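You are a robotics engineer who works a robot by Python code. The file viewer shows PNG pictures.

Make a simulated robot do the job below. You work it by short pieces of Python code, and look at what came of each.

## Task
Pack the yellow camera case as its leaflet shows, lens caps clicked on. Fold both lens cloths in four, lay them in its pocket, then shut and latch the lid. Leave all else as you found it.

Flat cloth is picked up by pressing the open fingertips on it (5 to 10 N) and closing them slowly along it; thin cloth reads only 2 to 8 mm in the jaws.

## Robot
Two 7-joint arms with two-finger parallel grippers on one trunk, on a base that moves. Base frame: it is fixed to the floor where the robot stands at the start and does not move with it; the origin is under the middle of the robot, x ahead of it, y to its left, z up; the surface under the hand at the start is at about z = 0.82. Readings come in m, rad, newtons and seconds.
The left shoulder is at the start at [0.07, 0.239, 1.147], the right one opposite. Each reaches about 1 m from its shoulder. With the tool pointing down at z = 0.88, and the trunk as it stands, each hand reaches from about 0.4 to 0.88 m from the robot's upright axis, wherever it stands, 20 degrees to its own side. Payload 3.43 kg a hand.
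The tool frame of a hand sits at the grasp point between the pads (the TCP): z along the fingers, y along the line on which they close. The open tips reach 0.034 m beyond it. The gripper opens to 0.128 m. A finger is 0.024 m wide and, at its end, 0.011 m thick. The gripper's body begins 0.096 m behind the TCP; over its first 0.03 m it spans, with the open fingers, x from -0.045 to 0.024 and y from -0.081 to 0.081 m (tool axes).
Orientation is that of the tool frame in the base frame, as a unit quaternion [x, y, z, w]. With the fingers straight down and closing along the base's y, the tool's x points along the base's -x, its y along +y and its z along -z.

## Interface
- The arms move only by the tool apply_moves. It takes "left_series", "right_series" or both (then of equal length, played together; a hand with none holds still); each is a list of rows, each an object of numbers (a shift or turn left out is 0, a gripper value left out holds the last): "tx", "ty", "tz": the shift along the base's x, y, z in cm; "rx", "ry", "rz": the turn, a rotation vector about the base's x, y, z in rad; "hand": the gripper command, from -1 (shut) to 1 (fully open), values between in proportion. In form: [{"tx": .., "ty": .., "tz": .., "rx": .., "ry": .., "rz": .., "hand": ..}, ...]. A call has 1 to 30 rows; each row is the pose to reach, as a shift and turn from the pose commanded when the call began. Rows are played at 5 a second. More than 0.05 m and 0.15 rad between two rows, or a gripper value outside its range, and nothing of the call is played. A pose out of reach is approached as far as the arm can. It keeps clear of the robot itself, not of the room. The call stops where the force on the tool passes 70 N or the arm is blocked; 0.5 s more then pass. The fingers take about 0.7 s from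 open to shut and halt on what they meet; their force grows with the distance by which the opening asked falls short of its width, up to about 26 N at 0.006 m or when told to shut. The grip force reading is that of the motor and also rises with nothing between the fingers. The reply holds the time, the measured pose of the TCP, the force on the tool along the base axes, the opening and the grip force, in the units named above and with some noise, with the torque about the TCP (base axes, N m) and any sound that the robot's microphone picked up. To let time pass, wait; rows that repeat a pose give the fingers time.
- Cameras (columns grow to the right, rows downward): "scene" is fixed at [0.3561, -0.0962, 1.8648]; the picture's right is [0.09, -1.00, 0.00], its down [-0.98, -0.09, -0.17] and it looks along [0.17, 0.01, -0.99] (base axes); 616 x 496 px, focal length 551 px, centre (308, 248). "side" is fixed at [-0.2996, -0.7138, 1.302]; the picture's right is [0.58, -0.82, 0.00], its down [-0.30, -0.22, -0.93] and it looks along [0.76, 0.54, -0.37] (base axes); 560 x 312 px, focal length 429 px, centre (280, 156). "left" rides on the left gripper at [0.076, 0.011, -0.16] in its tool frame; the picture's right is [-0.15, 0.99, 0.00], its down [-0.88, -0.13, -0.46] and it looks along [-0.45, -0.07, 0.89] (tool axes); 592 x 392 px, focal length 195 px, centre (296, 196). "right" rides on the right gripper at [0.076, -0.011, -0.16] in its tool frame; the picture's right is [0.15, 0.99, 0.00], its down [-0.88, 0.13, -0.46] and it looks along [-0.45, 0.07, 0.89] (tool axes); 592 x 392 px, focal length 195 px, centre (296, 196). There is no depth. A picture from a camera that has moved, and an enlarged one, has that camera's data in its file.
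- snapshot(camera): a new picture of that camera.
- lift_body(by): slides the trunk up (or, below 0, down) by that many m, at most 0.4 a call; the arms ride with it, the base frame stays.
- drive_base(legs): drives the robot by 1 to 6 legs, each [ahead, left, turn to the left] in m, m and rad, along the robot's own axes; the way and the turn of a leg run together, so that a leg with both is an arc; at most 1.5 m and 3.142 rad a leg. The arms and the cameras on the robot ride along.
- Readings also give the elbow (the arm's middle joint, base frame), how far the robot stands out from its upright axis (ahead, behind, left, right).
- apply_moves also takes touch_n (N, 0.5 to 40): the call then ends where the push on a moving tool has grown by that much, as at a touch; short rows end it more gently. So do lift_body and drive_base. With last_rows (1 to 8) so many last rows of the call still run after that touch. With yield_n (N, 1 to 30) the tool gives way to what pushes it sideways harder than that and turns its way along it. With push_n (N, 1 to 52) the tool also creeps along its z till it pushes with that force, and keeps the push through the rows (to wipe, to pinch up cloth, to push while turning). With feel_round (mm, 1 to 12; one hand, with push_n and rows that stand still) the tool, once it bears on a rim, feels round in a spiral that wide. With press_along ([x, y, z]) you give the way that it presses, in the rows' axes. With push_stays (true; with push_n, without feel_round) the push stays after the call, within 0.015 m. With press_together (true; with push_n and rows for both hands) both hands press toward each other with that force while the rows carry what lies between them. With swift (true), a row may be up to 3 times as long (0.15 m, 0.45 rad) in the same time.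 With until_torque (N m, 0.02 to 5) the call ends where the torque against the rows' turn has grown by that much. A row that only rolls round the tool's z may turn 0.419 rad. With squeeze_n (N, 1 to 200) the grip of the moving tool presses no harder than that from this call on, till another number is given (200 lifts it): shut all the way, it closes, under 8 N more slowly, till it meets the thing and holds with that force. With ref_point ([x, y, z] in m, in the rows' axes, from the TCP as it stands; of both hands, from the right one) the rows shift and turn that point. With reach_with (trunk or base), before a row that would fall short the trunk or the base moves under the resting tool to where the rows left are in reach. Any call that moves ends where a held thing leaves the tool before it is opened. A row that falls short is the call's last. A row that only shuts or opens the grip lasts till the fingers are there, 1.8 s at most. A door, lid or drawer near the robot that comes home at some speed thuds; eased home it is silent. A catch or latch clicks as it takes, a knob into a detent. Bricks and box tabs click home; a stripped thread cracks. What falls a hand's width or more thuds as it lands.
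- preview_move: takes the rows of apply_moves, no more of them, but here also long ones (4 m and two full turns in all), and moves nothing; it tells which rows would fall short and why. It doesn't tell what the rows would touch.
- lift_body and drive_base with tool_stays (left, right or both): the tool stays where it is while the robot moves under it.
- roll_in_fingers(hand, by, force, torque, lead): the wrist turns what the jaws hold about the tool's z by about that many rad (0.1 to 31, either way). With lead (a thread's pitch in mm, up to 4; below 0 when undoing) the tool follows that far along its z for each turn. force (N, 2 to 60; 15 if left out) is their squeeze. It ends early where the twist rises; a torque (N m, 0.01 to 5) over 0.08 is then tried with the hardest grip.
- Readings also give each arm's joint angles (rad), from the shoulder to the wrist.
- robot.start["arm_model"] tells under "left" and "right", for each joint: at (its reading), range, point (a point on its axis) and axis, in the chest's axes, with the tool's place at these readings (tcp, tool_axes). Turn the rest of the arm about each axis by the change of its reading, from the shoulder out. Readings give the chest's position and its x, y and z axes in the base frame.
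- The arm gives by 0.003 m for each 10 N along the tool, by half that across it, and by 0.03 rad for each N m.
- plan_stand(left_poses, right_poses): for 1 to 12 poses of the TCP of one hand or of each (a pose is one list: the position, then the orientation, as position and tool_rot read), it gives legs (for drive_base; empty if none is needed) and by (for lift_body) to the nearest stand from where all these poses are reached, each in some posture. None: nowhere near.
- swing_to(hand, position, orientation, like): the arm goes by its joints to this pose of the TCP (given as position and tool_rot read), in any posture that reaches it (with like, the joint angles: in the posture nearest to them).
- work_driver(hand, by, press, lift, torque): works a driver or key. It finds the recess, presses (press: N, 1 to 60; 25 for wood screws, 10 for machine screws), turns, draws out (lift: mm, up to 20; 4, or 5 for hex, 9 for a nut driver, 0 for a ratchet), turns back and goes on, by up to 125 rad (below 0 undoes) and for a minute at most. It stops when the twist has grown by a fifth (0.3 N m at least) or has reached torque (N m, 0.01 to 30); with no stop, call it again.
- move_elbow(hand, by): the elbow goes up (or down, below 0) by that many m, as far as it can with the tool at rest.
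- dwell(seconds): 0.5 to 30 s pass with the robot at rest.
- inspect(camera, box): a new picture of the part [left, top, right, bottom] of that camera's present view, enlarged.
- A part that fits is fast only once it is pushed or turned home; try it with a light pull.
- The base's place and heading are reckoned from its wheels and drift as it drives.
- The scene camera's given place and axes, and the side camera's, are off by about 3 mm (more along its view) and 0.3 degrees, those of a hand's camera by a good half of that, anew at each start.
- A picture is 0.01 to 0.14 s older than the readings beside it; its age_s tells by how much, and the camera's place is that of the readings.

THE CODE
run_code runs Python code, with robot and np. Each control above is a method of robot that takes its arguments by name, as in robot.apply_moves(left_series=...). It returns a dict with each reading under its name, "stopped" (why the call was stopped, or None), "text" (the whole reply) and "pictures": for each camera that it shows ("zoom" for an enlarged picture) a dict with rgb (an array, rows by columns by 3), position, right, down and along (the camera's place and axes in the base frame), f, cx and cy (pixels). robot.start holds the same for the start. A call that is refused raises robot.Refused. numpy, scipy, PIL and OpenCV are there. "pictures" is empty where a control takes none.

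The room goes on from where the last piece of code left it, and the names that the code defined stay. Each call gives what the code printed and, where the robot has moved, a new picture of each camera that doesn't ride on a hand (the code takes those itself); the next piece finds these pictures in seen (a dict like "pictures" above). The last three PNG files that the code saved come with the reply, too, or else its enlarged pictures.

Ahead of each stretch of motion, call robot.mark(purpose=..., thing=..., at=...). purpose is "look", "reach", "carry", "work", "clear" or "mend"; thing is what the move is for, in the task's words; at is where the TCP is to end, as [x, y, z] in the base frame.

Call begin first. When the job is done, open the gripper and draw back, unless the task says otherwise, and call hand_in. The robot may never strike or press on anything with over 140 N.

Request:
begin()

```text
The code runs in /workdir/runs/start0.
time: 0.0
left_position: [0.7222, 0.0286, 1.0178]
left_tool_rot: [0.0, 1.0, 0.0, -0.001]
left_ft_force: [0.0, 0.0, 0.0]
left_torque: [0.0, 0.0, 0.0]
left_finger_gap: 0.1281
left_finger_force: 0.0
left_joint angles: [1.712, 0.168, -1.515, 1.091, 1.658, -1.703, 0.934]
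left_elbow: [0.493, 0.279, 1.209]
right_position: [0.4163, -0.4353, 1.0733]
right_tool_rot: [-0.001, 1.0, 0.001, 0.001]
right_ft_force: [0.0, 0.0, 0.0]
right_torque: [0.0, 0.0, 0.0]
right_finger_gap: 0.1281
right_finger_force: 0.0
right_joint angles: [-0.127, 2.058, 0.283, 2.161, -1.096, 1.41, -2.491]
right_elbow: [0.128, -0.614, 1.35]
trunk travel left (down, up): [-0.627, 0.313]
robot x, y, heading: [-0.0009, 0.0013, 0.001]
stands out: [0.78, 0.3, 0.35, 0.7]
chest position: [0.0043, -0.0019, 1.1466]
chest axes: [[1.0, 0.0001, -0.0038], [-0.0001, 1.0, 0.0017], [0.0038, -0.0017, 1.0]]
at 0 s; pictures: scene, side
```

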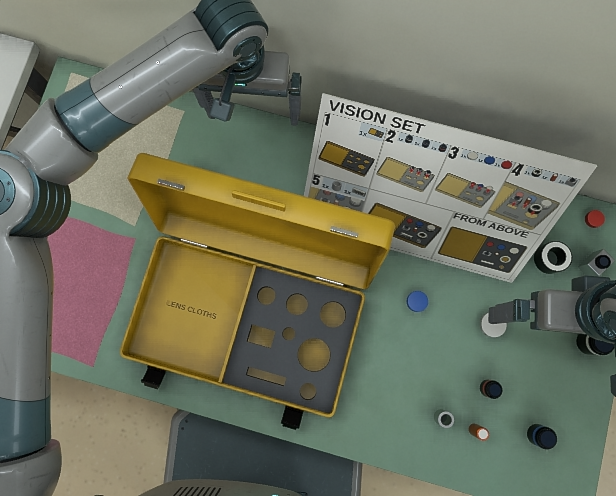

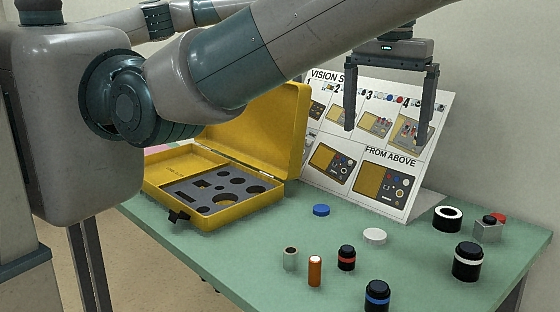

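```python
from PIL import Image
import json
print(robot.start.keys())
print({k:(v if k!='pictures' else list(v)) for k,v in robot.start.items() if k not in('text',)})
r=robot.inspect(camera='scene', box=[300,85,460,215])
r=robot.inspect(camera='scene', box=[440,120,600,250])
r=robot.inspect(camera='scene', box=[360,180,540,300])
```

```text
dict_keys(['stopped', 'text', 'time', 'left_position', 'left_tool_rot', 'left_ft_force', 'left_torque', 'left_finger_gap', 'left_finger_force', 'left_joint angles', 'left_elbow', 'right_position', 'right_tool_rot', 'right_ft_force', 'right_torque', 'right_finger_gap', 'right_finger_force', 'right_joint angles', 'right_elbow', 'trunk travel left (down, up)', 'robot x, y, heading', 'stands out', 'chest position', 'chest axes', 'pictures', 'arm_model'])
{'stopped': None, 'time': 0.0, 'left_position': [0.7222, 0.0286, 1.0178], 'left_tool_rot': [0.0, 1.0, 0.0, -0.001], 'left_ft_force': [0.0, 0.0, 0.0], 'left_torque': [0.0, 0.0, 0.0], 'left_finger_gap': 0.1281, 'left_finger_force': 0.0, 'left_joint angles': [1.712, 0.168, -1.515, 1.091, 1.658, -1.703, 0.934], 'left_elbow': [0.493, 0.279, 1.209], 'right_position': [0.4163, -0.4353, 1.0733], 'right_tool_rot': [-0.001, 1.0, 0.001, 0.001], 'right_ft_force': [0.0, 0.0, 0.0], 'right_torque': [0.0, 0.0, 0.0], 'right_finger_gap': 0.1281, 'right_finger_force': 0.0, 'right_joint angles': [-0.127, 2.058, 0.283, 2.161, -1.096, 1.41, -2.491], 'right_elbow': [0.128, -0.614, 1.35], 'trunk travel left (down, up)': [-0.627, 0.313], 'robot x, y, heading': [-0.0009, 0.0013, 0.001], 'stands out': [0.78, 0.3, 0.35, 0.7], 'chest position': [0.0043, -0.0019, 1.1466], 'chest axes': [[1.0, 0.0001, -0.0038], [-0.0001, 1.0, 0.0017], [0.0038, -0.0017, 1.0]], 'pictures': ['scene', 'right', 'left', 'side'], 'arm_model':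 {'left': {'at': [1.71217, 0.16755, -1.51564, 1.09048, 1.65789, -1.70274, 0.93323], 'range': [[-1.15192, 2.96706], [-0.40143, 2.56563], [-2.56563, 2.56563], [0.03491, 2.51327], [-2.86234, 2.86234], [-2.00713, 2.00713], [-3.00197, 3.00197]], 'point': [[0.0657, 0.1652, 0.0003], [0.0657, 0.2413, 0.0002], [0.191, 0.2628, 0.0185], [0.4887, 0.2807, 0.0638], [0.5781, 0.2147, 0.0815], [0.7132, 0.0326, 0.1129], [0.7135, 0.0324, 0.0579]], 'axis': [[0.0, -1.0, 0.0017], [-0.1447, 0.0016, 0.9895], [-0.9756, -0.167, -0.1424], [0.1536, -0.056, -0.9865], [-0.5899, 0.7958, -0.137], [-0.8031, -0.5958, -0.003], [-0.0056, 0.0025, 1.0]], 'slides': [False, False, False, False, False, False, False], 'tcp': [0.7145, 0.032, -0.1231], 'tool_axes': [[-1.0, -0.0007, -0.0056], [-0.0007, 1.0, -0.0025], [0.0056, -0.0025, -1.0]]}, 'right': {'at': [-0.12723, 2.05687, 0.28292, 2.16072, -1.09676, 1.41092, -2.49006], 'range': [[-1.15192, 2.96706], [-0.40143, 2.56563], [-2.56563, 2.56563], [0.03491, 2.51327], [-2.86234, 2.86234], [-2.00713, 2.00713], [-3.00197, 3.00197]], 'point': [[0.0657, -0.1614, 0.0009], [0.0657, -0.2375, 0.001], [0.073, -0.3511, 0.0608], [0.1224, -0.6117, 0.2044], [0.2264, -0.5687, 0.2028], [0.4061, -0.4313, 0.1676], [0.4065, -0.4314, 0.1126]], 'axis': [[0.0, -1.0, 0.0017], [-0.9924, 0.0002, 0.1231], [0.0575, -0.8834, 0.4652], [-0.1726, 0.4501, 0.8761], [0.7851, 0.6, -0.1536], [-0.608, 0.7939, -0.0066], [0.0085, -0.0017, -1.0]], 'slides': [False, False, False, False, False, False, False], 'tcp': [0.4081, -0.4317, -0.0684], 'tool_axes': [[-1.0, -0.0021, -0.0085], [-0.0021, 1.0, -0.0017], [0.0085, -0.0017, -1.0]]}}}
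at 0 s; pictures: 002_zoom.png, 003_zoom.png, 004_zoom.png
```

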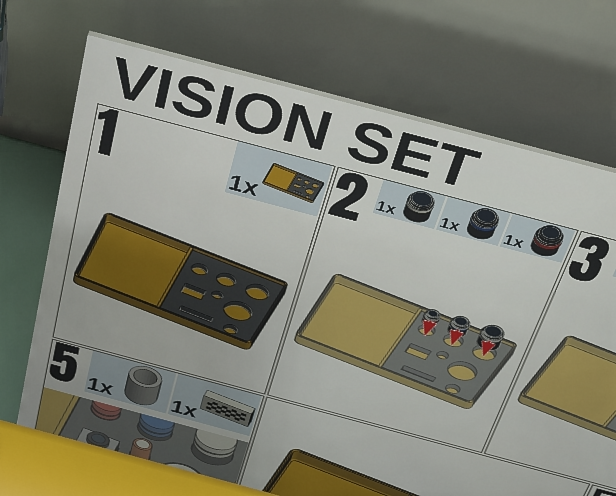

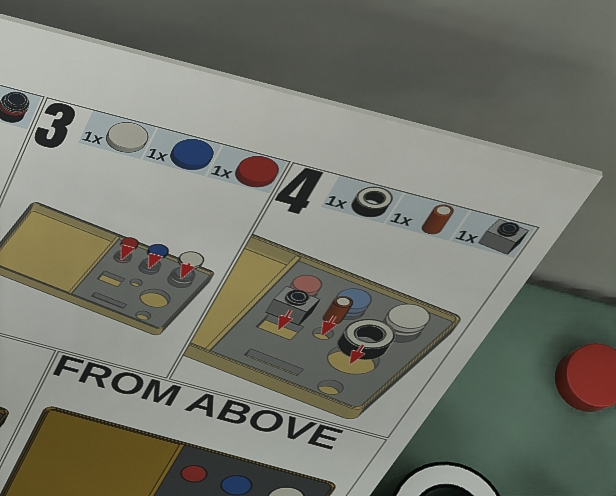

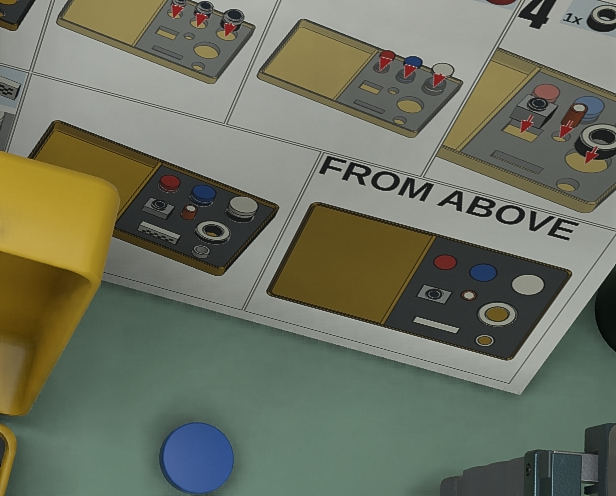

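```python
def save(p,name,scale=1):
    im=Image.fromarray(np.asarray(p['rgb']).astype('uint8'))
    if scale!=1: im=im.resize((int(im.width*scale),int(im.height*scale)),Image.LANCZOS)
    im.save(name)
L0=robot.snapshot(camera='left')['pictures']['left']; save(L0,'l.png',2)
R0=robot.snapshot(camera='right')['pictures']['right']; save(R0,'r.png',2)
print({k:v for k,v in R0.items() if k!='rgb'})
print({k:v for k,v in robot.start['pictures']['scene'].items() if k!='rgb'})
print({k:v for k,v in robot.start['pictures']['side'].items() if k!='rgb'})
z=robot.inspect(camera='scene', box=[440,205,530,278])['pictures']['zoom'];save(z,'z.png',1.5)
print({k:v for k,v in z.items() if k!='rgb'})
```

```text
{'position': array([ 0.3412, -0.4474,  1.2324]), 'right': array([-0.147 ,  0.9891,  0.0018]), 'down': array([0.8803, 0.1301, 0.4563]), 'along': array([ 0.451 ,  0.0687, -0.8899]), 'f': 194.6, 'cx': 296.0, 'cy': 196.0, 'age_s': 0.025}
{'position': array([ 0.3561, -0.0962,  1.8648]), 'right': array([ 0.0871, -0.9962,  0.    ]), 'down': array([-0.9814, -0.0858, -0.1715]), 'along': array([ 0.1708,  0.0149, -0.9852]), 'f': 551.0, 'cx': 308.0, 'cy': 248.0, 'age_s': 0.098}
{'position': array([-0.2996, -0.7138,  1.302 ]), 'right': array([ 0.5772, -0.8166,  0.    ]), 'down': array([-0.3049, -0.2155, -0.9277]), 'along': array([ 0.7575,  0.5355, -0.3734]), 'f': 428.6, 'cx': 280.0, 'cy': 156.0, 'age_s': 0.062}
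{'position': array([ 0.3561, -0.0962,  1.8648]), 'right': array([ 0.0871, -0.9962,  0.    ]), 'down': array([-0.9814, -0.0858, -0.1715]), 'along': array([ 0.1708,  0.0149, -0.9852]), 'f': 3743.5, 'cx': -894.6, 'cy': 292.2, 'age_s': 0.098}
at 0 s; pictures: l.png, r.png, z.png
```

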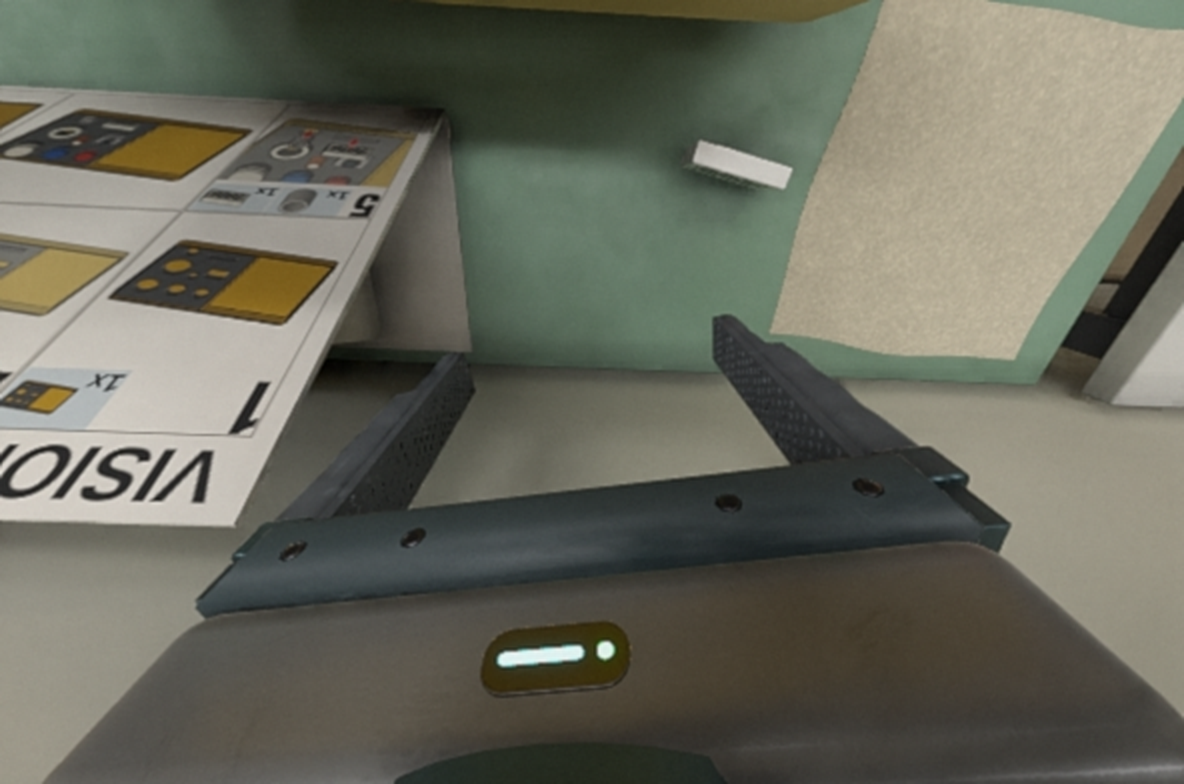

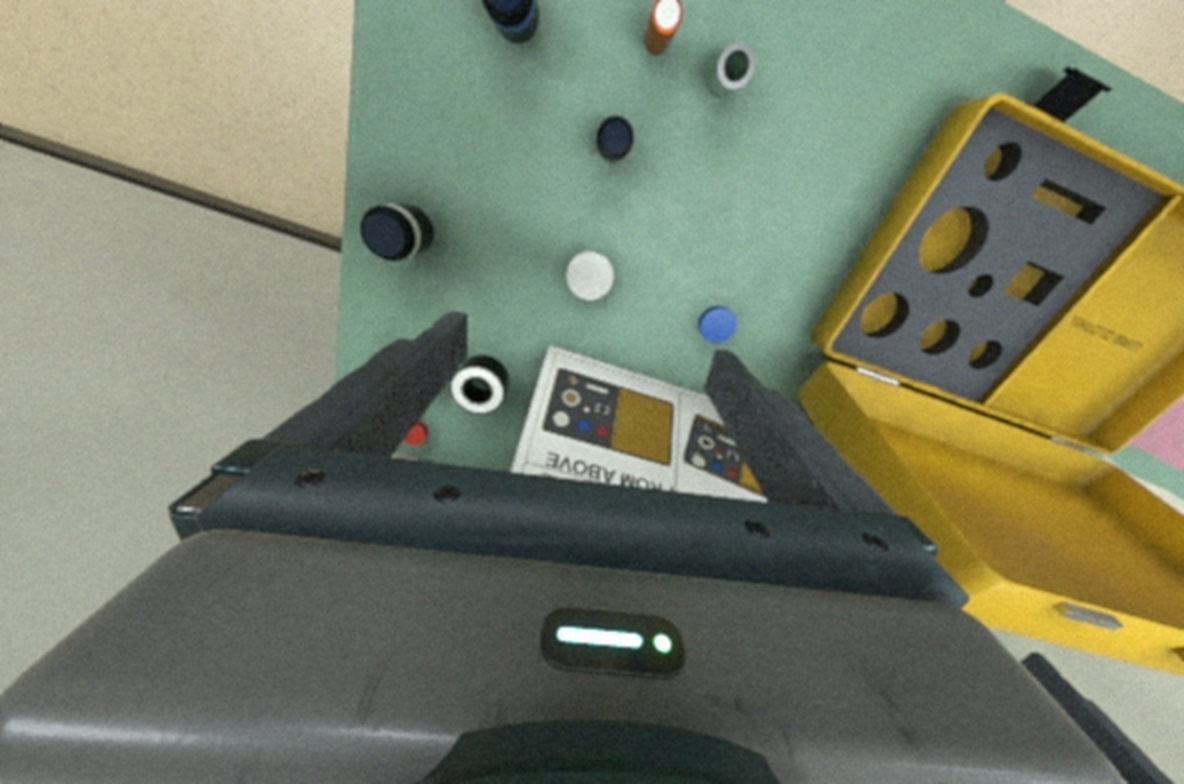

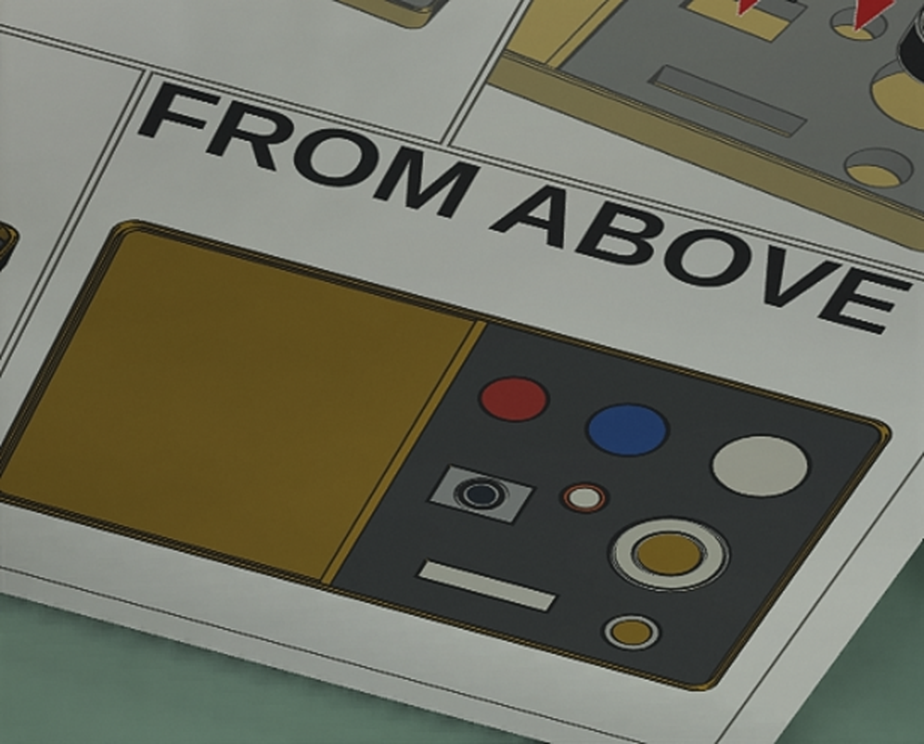

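```python
def zoom(cam,box,name,scale=1.5):
    z=robot.inspect(camera=cam, box=box)['pictures']['zoom'];save(z,name,scale);return z
z1=zoom('left',[90,45,230,125],'a.png')
z2=zoom('left',[320,55,420,115],'b.png')
z3=zoom('side',[420,190,520,290],'c.png')
```

```text
at 0 s; pictures: a.png, b.png, c.png
```

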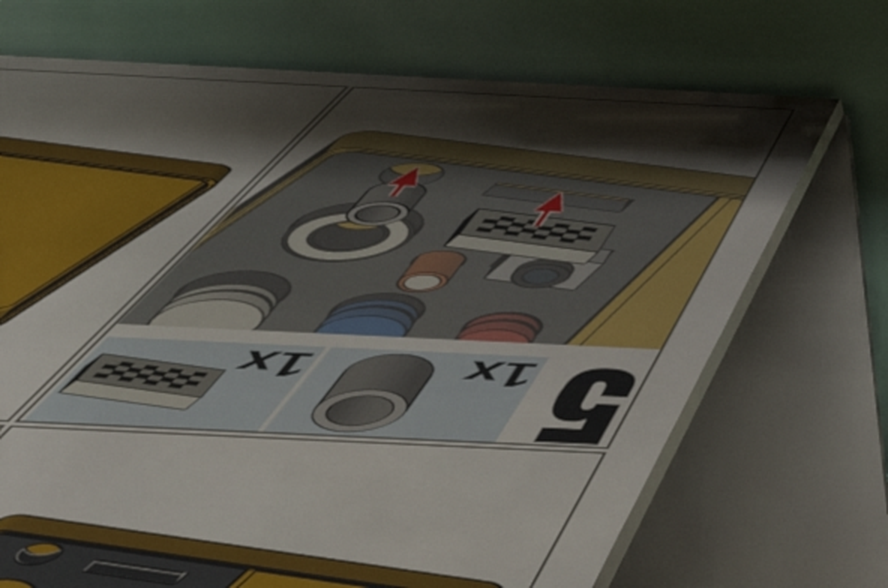

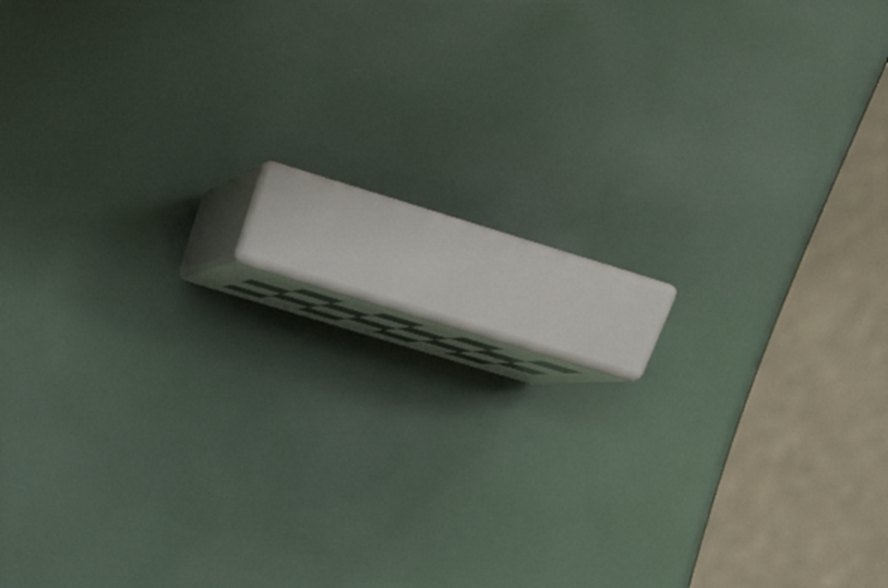

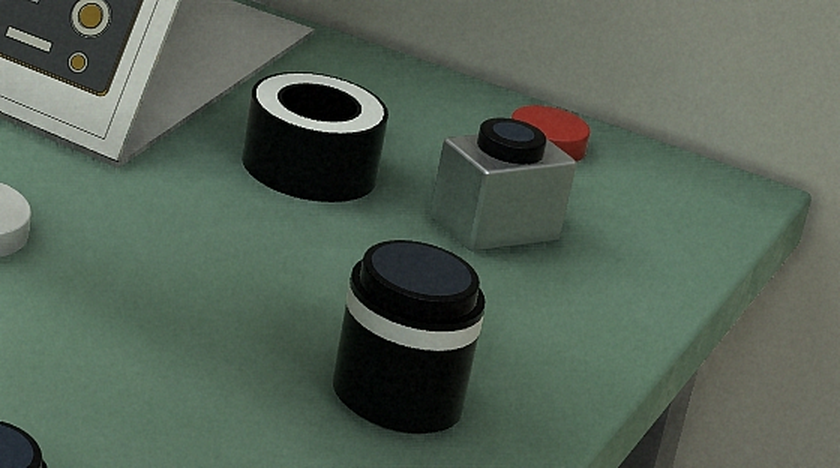

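```python
z4=zoom('scene',[215,255,375,425],'a.png',2)
z5=zoom('side',[270,190,420,312],'b.png',2)
z6=zoom('side',[130,70,320,240],'c.png',2)
```

```text
at 0 s; pictures: a.png, b.png, c.png
```

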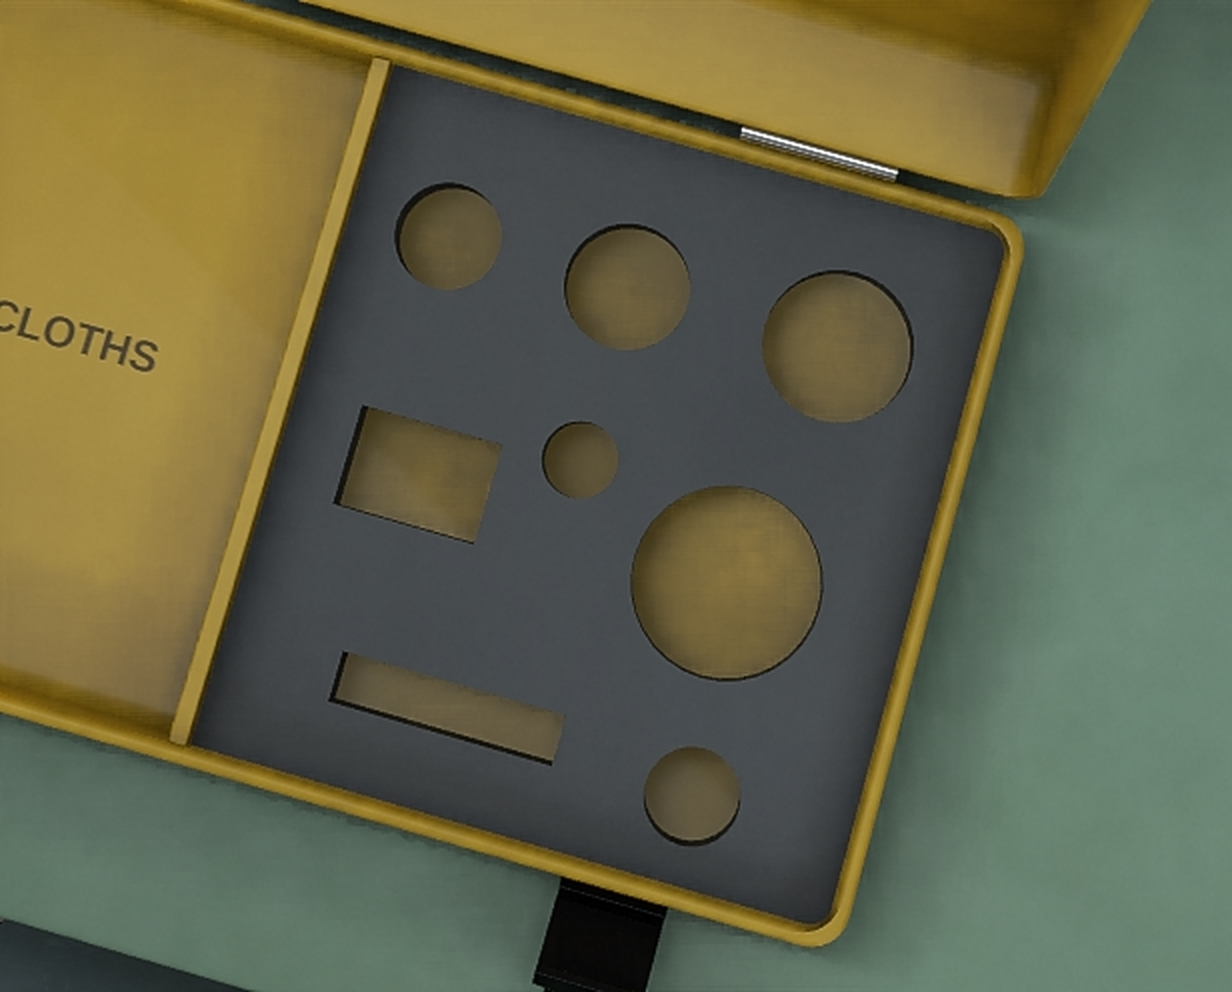

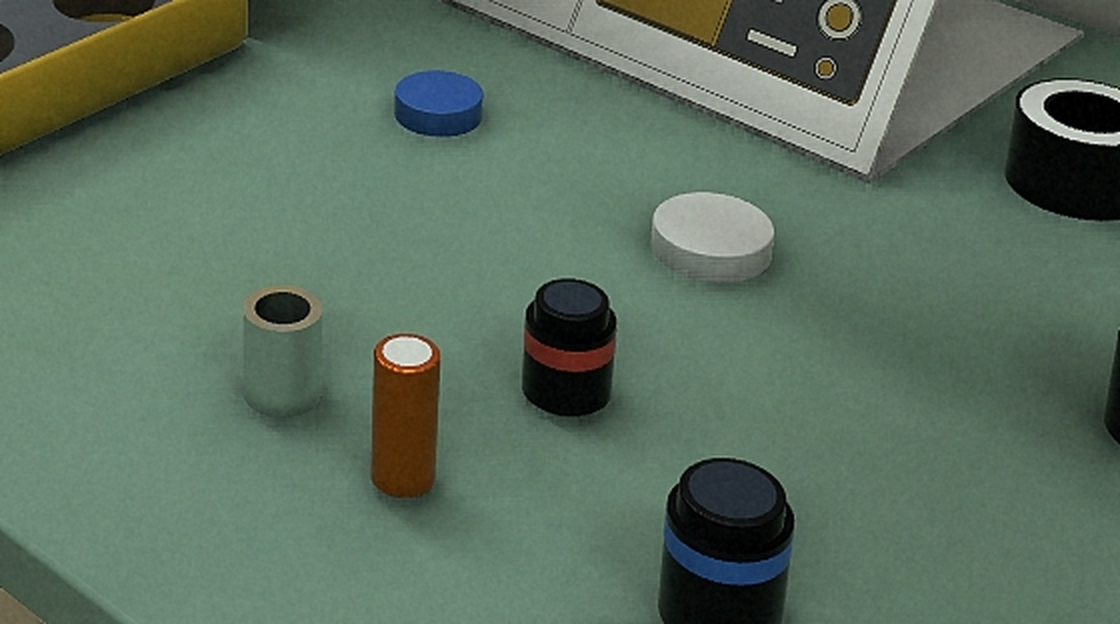

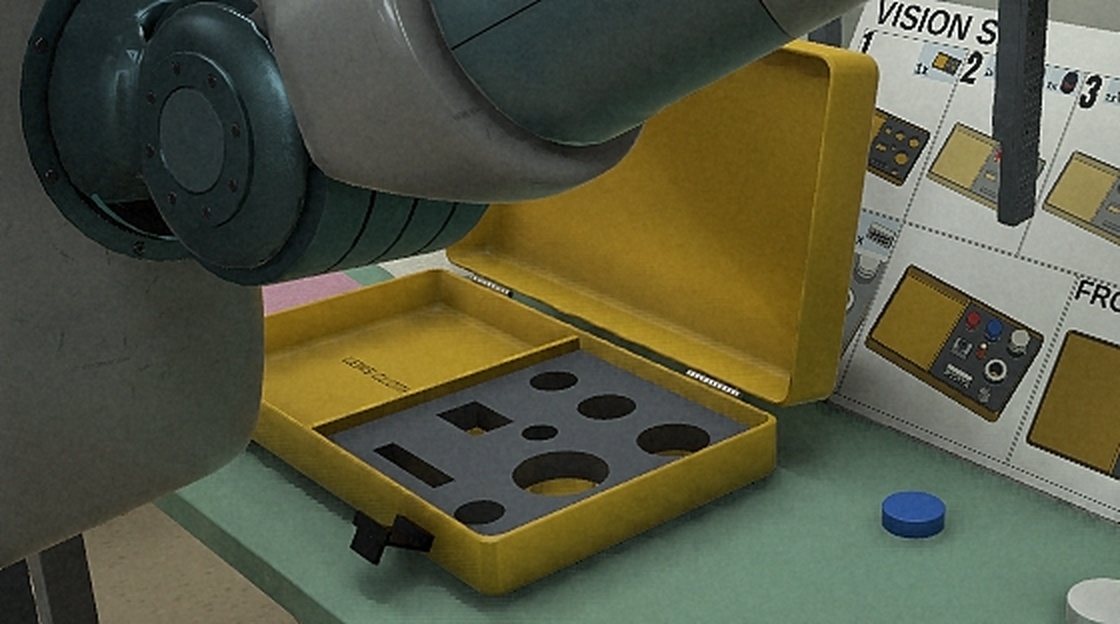

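```python
z7=zoom('side',[160,195,210,240],'a.png',2)
z8=zoom('scene',[265,390,325,440],'b.png',1.5)
z9=zoom('right',[490,20,580,80],'c.png',1.5)
```

```text
at 0 s; pictures: a.png, b.png, c.png
```

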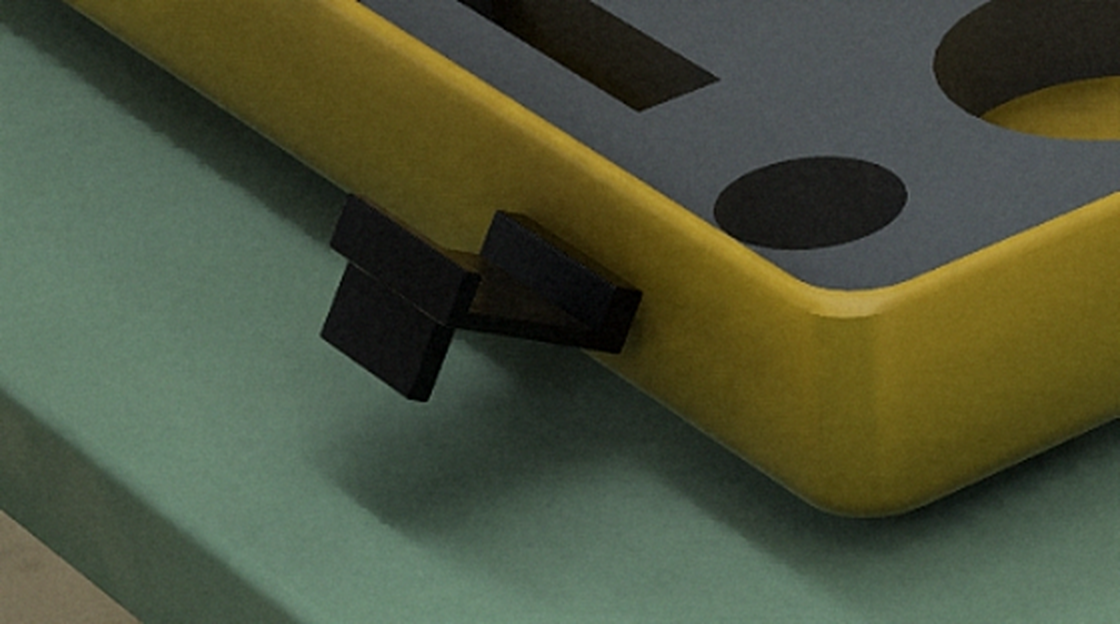

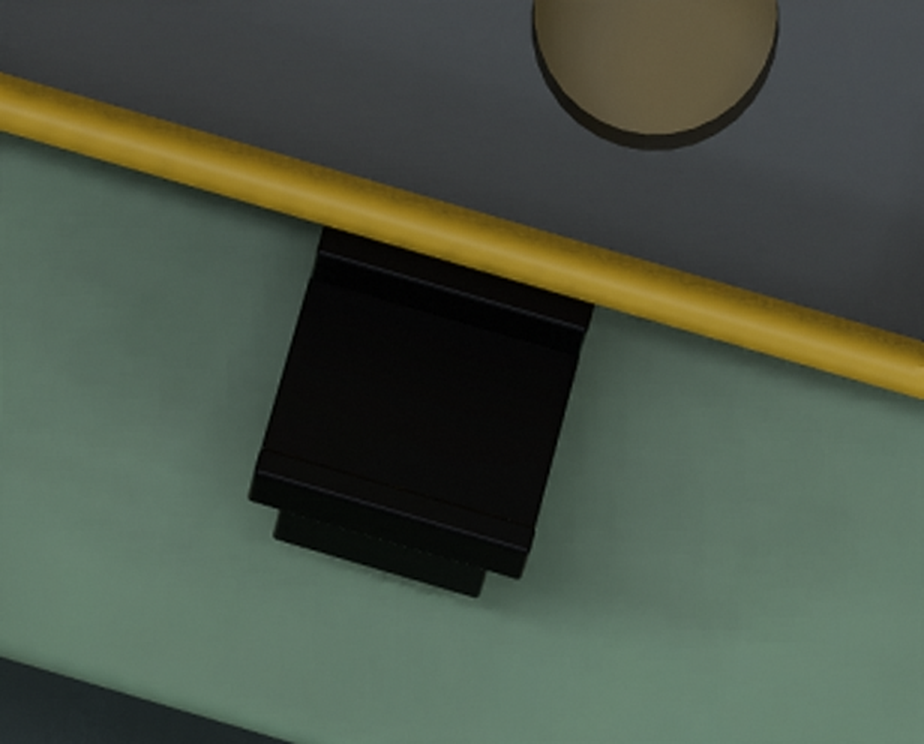

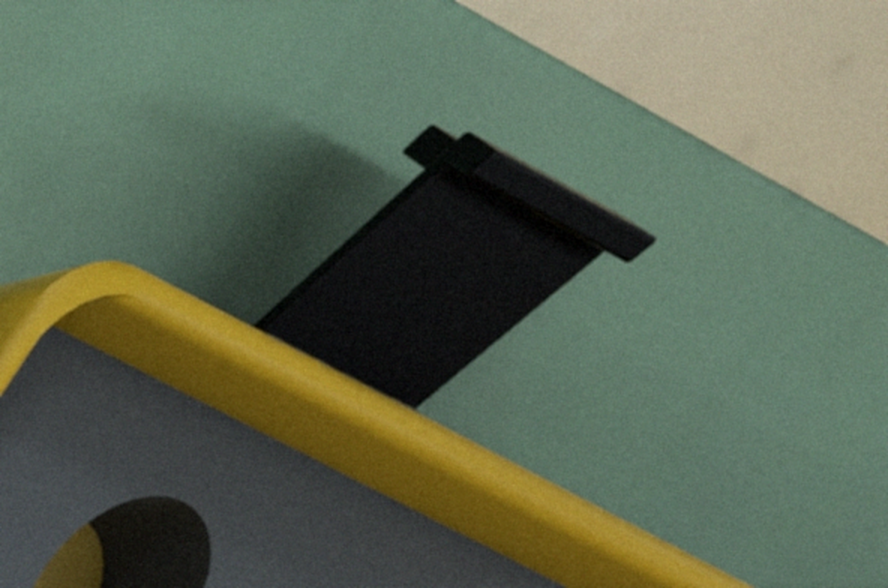

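```python
z10=zoom('scene',[220,170,400,300],'a.png',2)
z11=zoom('right',[480,270,592,345],'b.png',1.5)
z12=zoom('scene',[0,50,270,400],'c.png',2)
```

```text
at 0 s; pictures: a.png, b.png, c.png
```

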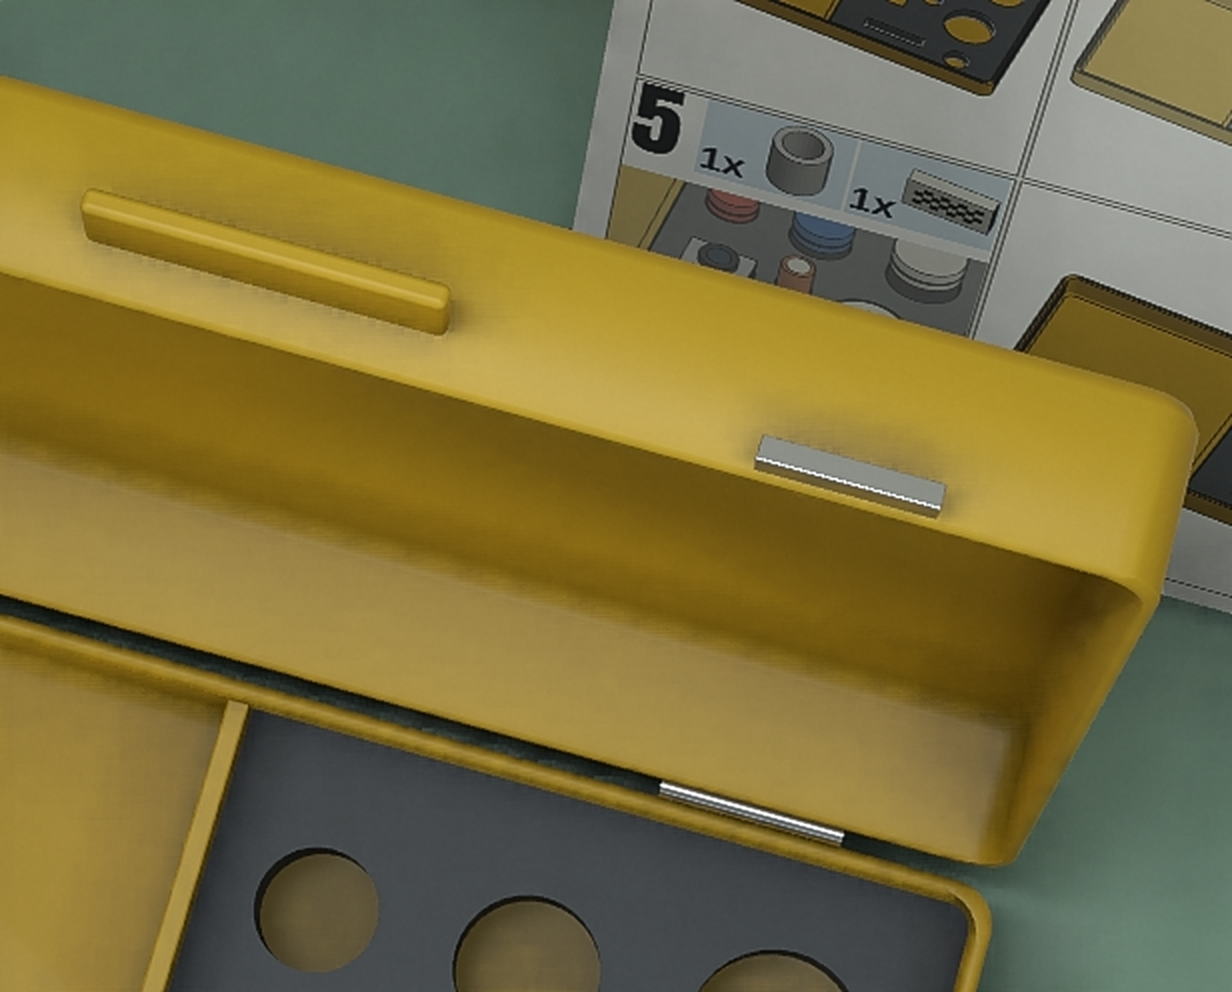

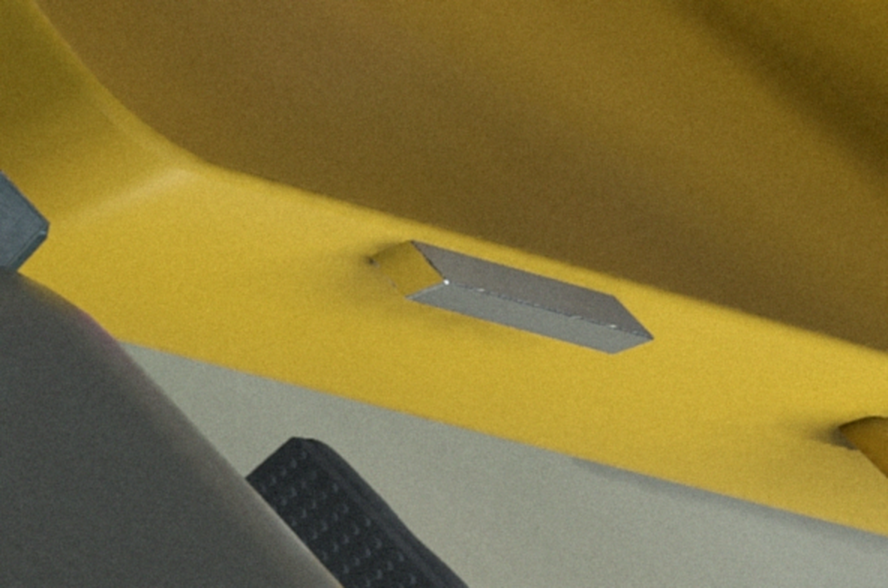

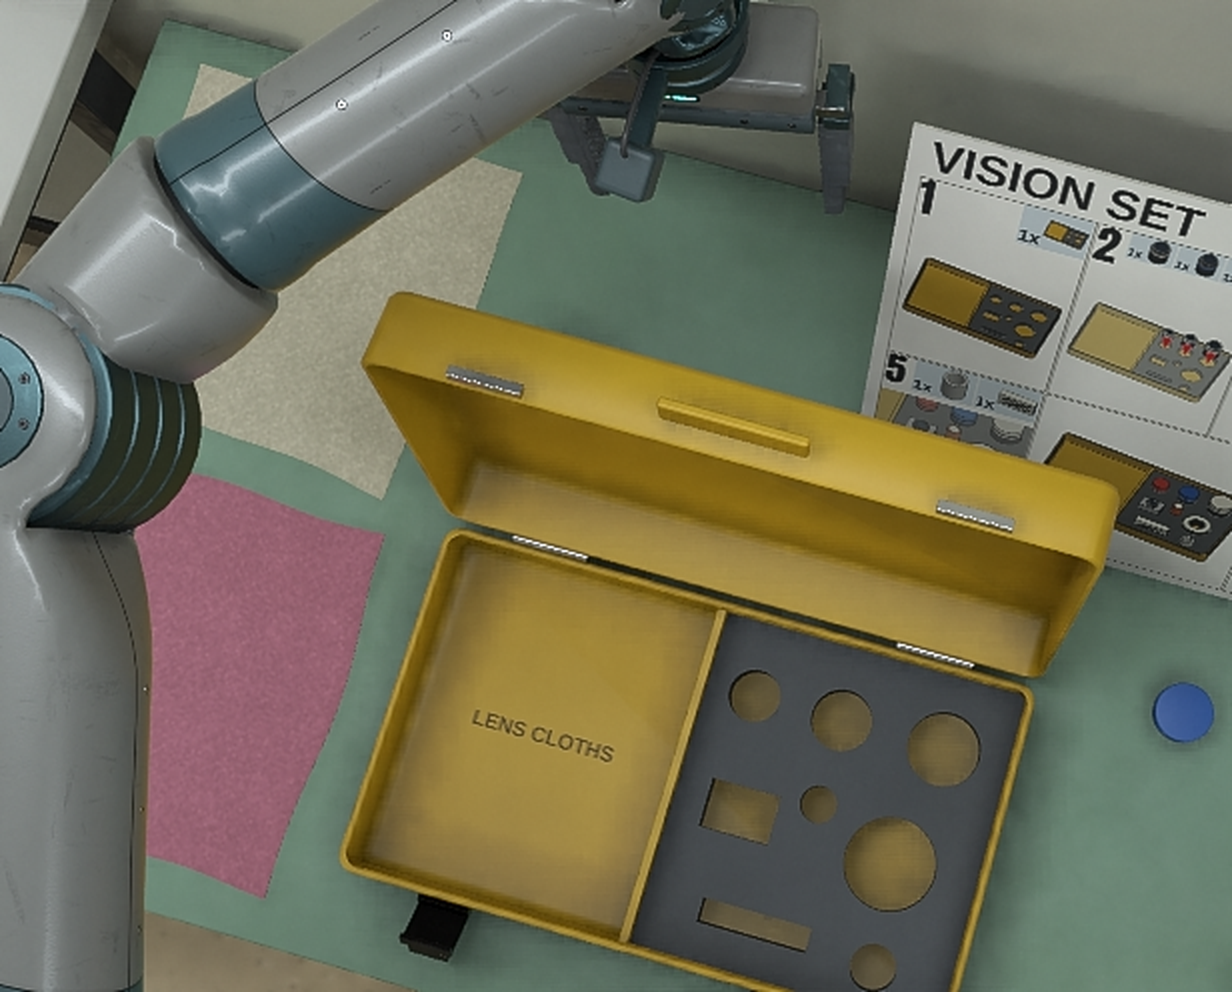

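```python
import cv2
from scipy.spatial.transform import Rotation as Rot
from scipy.optimize import least_squares
np.set_printoptions(precision=4,suppress=True,linewidth=160)
def ray(p,u,v):
    d=np.array(p['along'])+np.array(p['right'])*(u-p['cx'])/p['f']+np.array(p['down'])*(v-p['cy'])/p['f']
    return np.array(p['position'],float),d/np.linalg.norm(d)
def hit(p,u,v,z):
    o,d=ray(p,u,v);return o+d*(z-o[2])/d[2]
def proj(p,X):
    X=np.asarray(X,float)-np.array(p['position'])
    w=X@np.array(p['along'])
    return np.stack([p['cx']+p['f']*(X@np.array(p['right']))/w,p['cy']+p['f']*(X@np.array(p['down']))/w],-1)
def tri(obs):
    A=np.zeros((3,3));b=np.zeros(3);rs=[]
    for p,u,v in obs:
        o,d=ray(p,u,v);M=np.eye(3)-np.outer(d,d);A+=M;b+=M@o;rs.append((o,M))
    X=np.linalg.solve(A,b)
    return X,[round(float(np.linalg.norm(M@(X-o)))*1000,1) for o,M in rs]
S0=robot.start['pictures']['scene'];D0=robot.start['pictures']['side']
# slot corner (front right), cam pocket corners
zr=zoom('right',[400,40,600,210],'a.png',2)
zs=zoom('side',[155,160,285,235],'b.png',2)
zt=zoom('scene',[410,190,616,460],'c.png',2)
```

```text
Traceback (most recent call last):
  File "code7", line 23, in <module>
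    zr=zoom('right',[400,40,600,210],'a.png',2)
  File "code3", line 3, in zoom
    z=robot.inspect(camera=cam, box=box)['pictures']['zoom'];save(z,name,scale);return z
      ~~~~~~~~~~~~~^^^^^^^^^^^^^^^^^^^^^
Refused: 600 is not a number from 0 to 592
at 0 s; pictures: none, as the robot has not moved
```

```python
zr=zoom('right',[400,40,592,210],'a.png',2)
zs=zoom('side',[155,160,285,235],'b.png',2)
zt=zoom('scene',[410,190,616,460],'c.png',2)
```

```text
at 0 s; pictures: a.png, b.png, c.png
```

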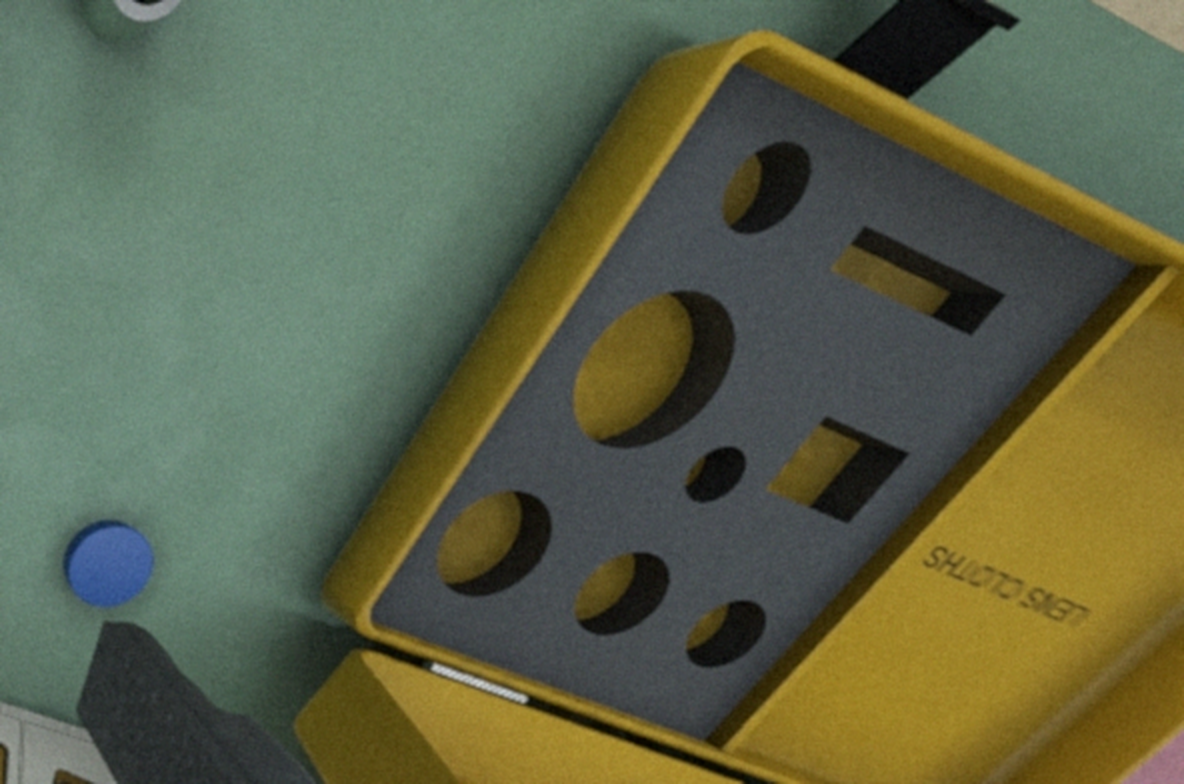

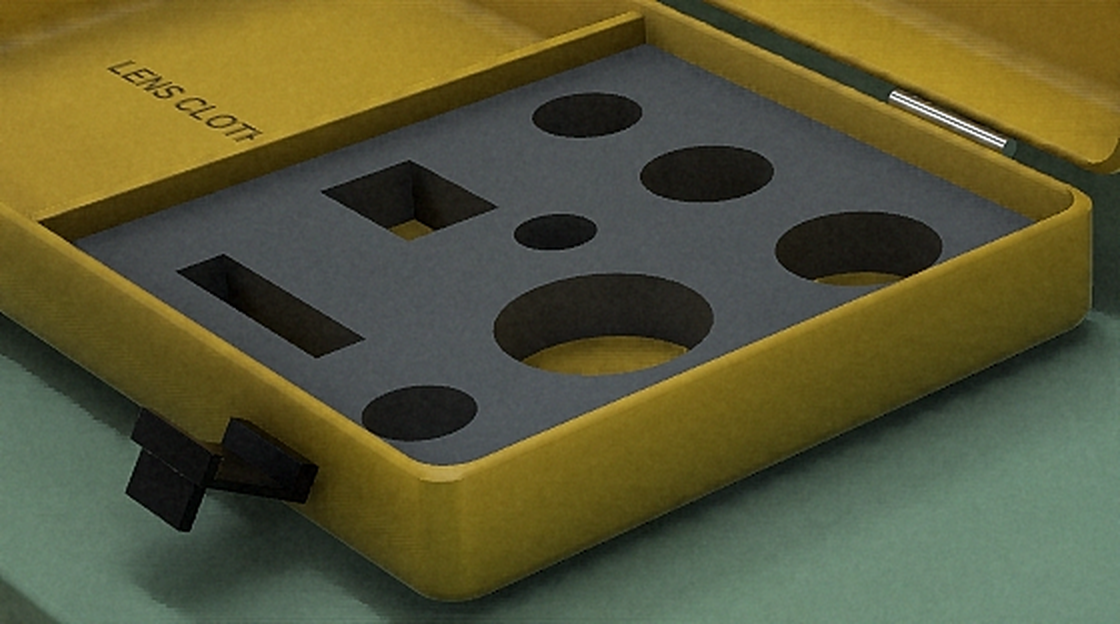

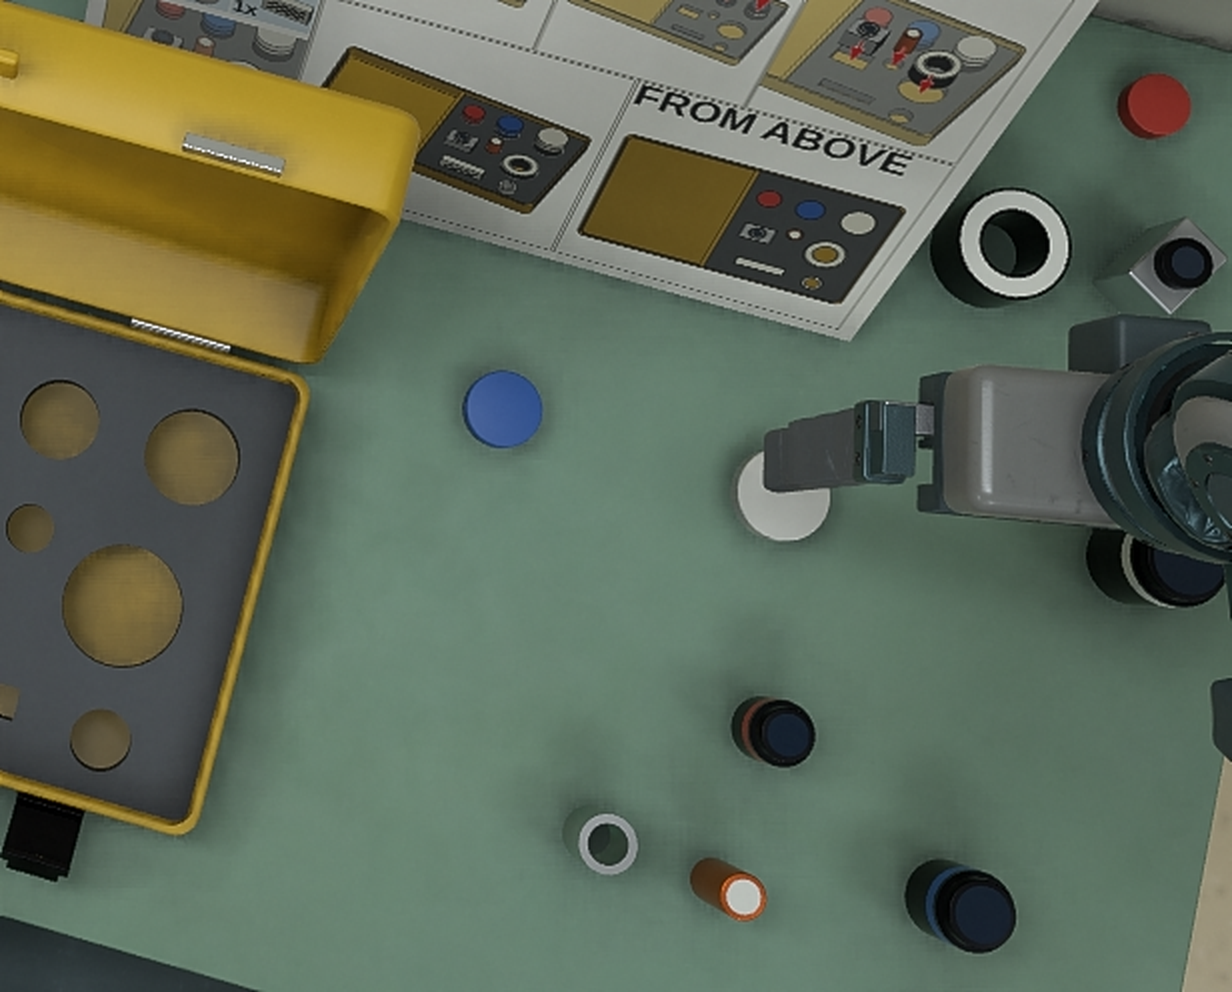

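```python
def o(p,u,v,s=2): return (p,u/s,v/s)
pts={
'slotBL':[o(z4,343,652),o(zs,223,254),o(zr,972,334)],
'slotBR':[o(z4,566,714),o(zs,364,339),o(zr,831,268)],
'slotFR':[o(z4,552,765),o(zs,317,358),o(zr,863,227)],
'slotFL':[o(z4,329,701),o(zs,176,272),o(zr,1005,295)],
'camBL':[o(z4,362,406),o(zs,411,160),o(zr,849,522)],
'camBR':[o(z4,502,444),o(zs,498,207),o(zr,767,488)],
'camFR':[o(z4,475,544),o(zs,410,240),o(zr,827,417)],
'camFL':[o(z4,334,504),o(zs,321,191),o(zr,908,454)],
'hRed':[o(z4,448,236),o(zs,587,115),o(zr,726,633)],
'hBlue':[o(z4,627,287),o(zs,707,173),o(zr,621,593)],
'hWhite':[o(z4,838,346),o(zs,859,248),o(zr,494,543)],
'hOr':[o(z4,580,460),o(zs,555,231),o(zr,715,474)],
'hRing':[o(z4,727,583),o(zs,604,324),o(zr,654,369)],
'hTube':[o(z4,692,796),o(zs,419,413),o(zr,766,188)],
'bcap':[o(zt,504,408),o(z5,439,93),o(R0,718,325)],
'wcap':[o(zt,785,496),o(z5,713,224),o(R0,590,276)],
'rcap':[o(zt,1158,104),o(z3,553,122,1.5)],
'ring':[o(zt,1015,243),o(z3,320,102,1.5),o(R0,478,388)],
'camlens':[o(zt,1189,264),o(z3,513,132,1.5)],
'rlens':[o(zt,788,734),o(z5,573,299),o(R0,615,138)],
'tube':[o(zt,608,843),o(z5,283,308),o(R0,735,66)],
'orange':[o(zt,743,898),o(z5,407,351),o(R0,667,14)],
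'blens':[o(zt,981,913),o(z5,733,492)],
'wlens':[o(z3,420,268,1.5),o(R0,385,232)],
}
P={}
for k,v in pts.items():
    X,e=tri(v);P[k]=X;print(k,X,e)
```

```text
slotBL [0.304  0.0062 0.8489] [2.7, 2.2, 3.8]
slotBR [ 0.2909 -0.064   0.8488] [3.0, 1.7, 3.8]
slotFR [ 0.276  -0.0612  0.8487] [2.4, 1.9, 3.2]
slotFL [0.2891 0.009  0.8486] [2.5, 2.1, 3.4]
camBL [0.3796 0.0081 0.8488] [2.7, 2.8, 4.1]
camBR [ 0.3713 -0.0363  0.8488] [2.8, 2.2, 4.0]
camFR [ 0.3406 -0.031   0.8494] [2.3, 2.4, 3.5]
camFL [0.3491 0.0138 0.8487] [2.3, 2.2, 3.3]
hRed [ 0.4348 -0.013   0.8485] [2.6, 2.5, 4.0]
hBlue [ 0.4239 -0.0709  0.8484] [2.5, 2.4, 3.8]
hWhite [ 0.411  -0.1387  0.8482] [2.7, 2.4, 4.0]
hOr [ 0.3689 -0.0611  0.8488] [2.5, 2.1, 3.6]
hRing [ 0.3348 -0.1103  0.8485] [3.1, 2.4, 4.2]
hTube [ 0.2702 -0.105   0.8487] [2.8, 1.9, 3.6]
bcap [ 0.4501 -0.2955  0.8305] [2.9, 2.3, 4.2]
wcap [ 0.4185 -0.4387  0.8319] [2.3, 2.1, 3.4]
rcap [ 0.6421 -0.629   0.8308] [1.9, 1.9]
ring [ 0.5533 -0.5437  0.8526] [3.2, 3.4, 5.7]
camlens [ 0.5508 -0.624   0.8677] [0.7, 0.7]
rlens [ 0.3028 -0.4347  0.8599] [2.5, 1.6, 3.1]
tube [ 0.244  -0.3518  0.8565] [3.0, 1.3, 3.3]
orange [ 0.2272 -0.4118  0.8729] [2.2, 1.5, 2.5]
blens [ 0.2314 -0.5256  0.8655] [0.7, 0.7]
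wlens [ 0.3972 -0.6173  0.8804] [3.1, 3.1]
at 0 s; pictures: none, as the robot has not moved
```

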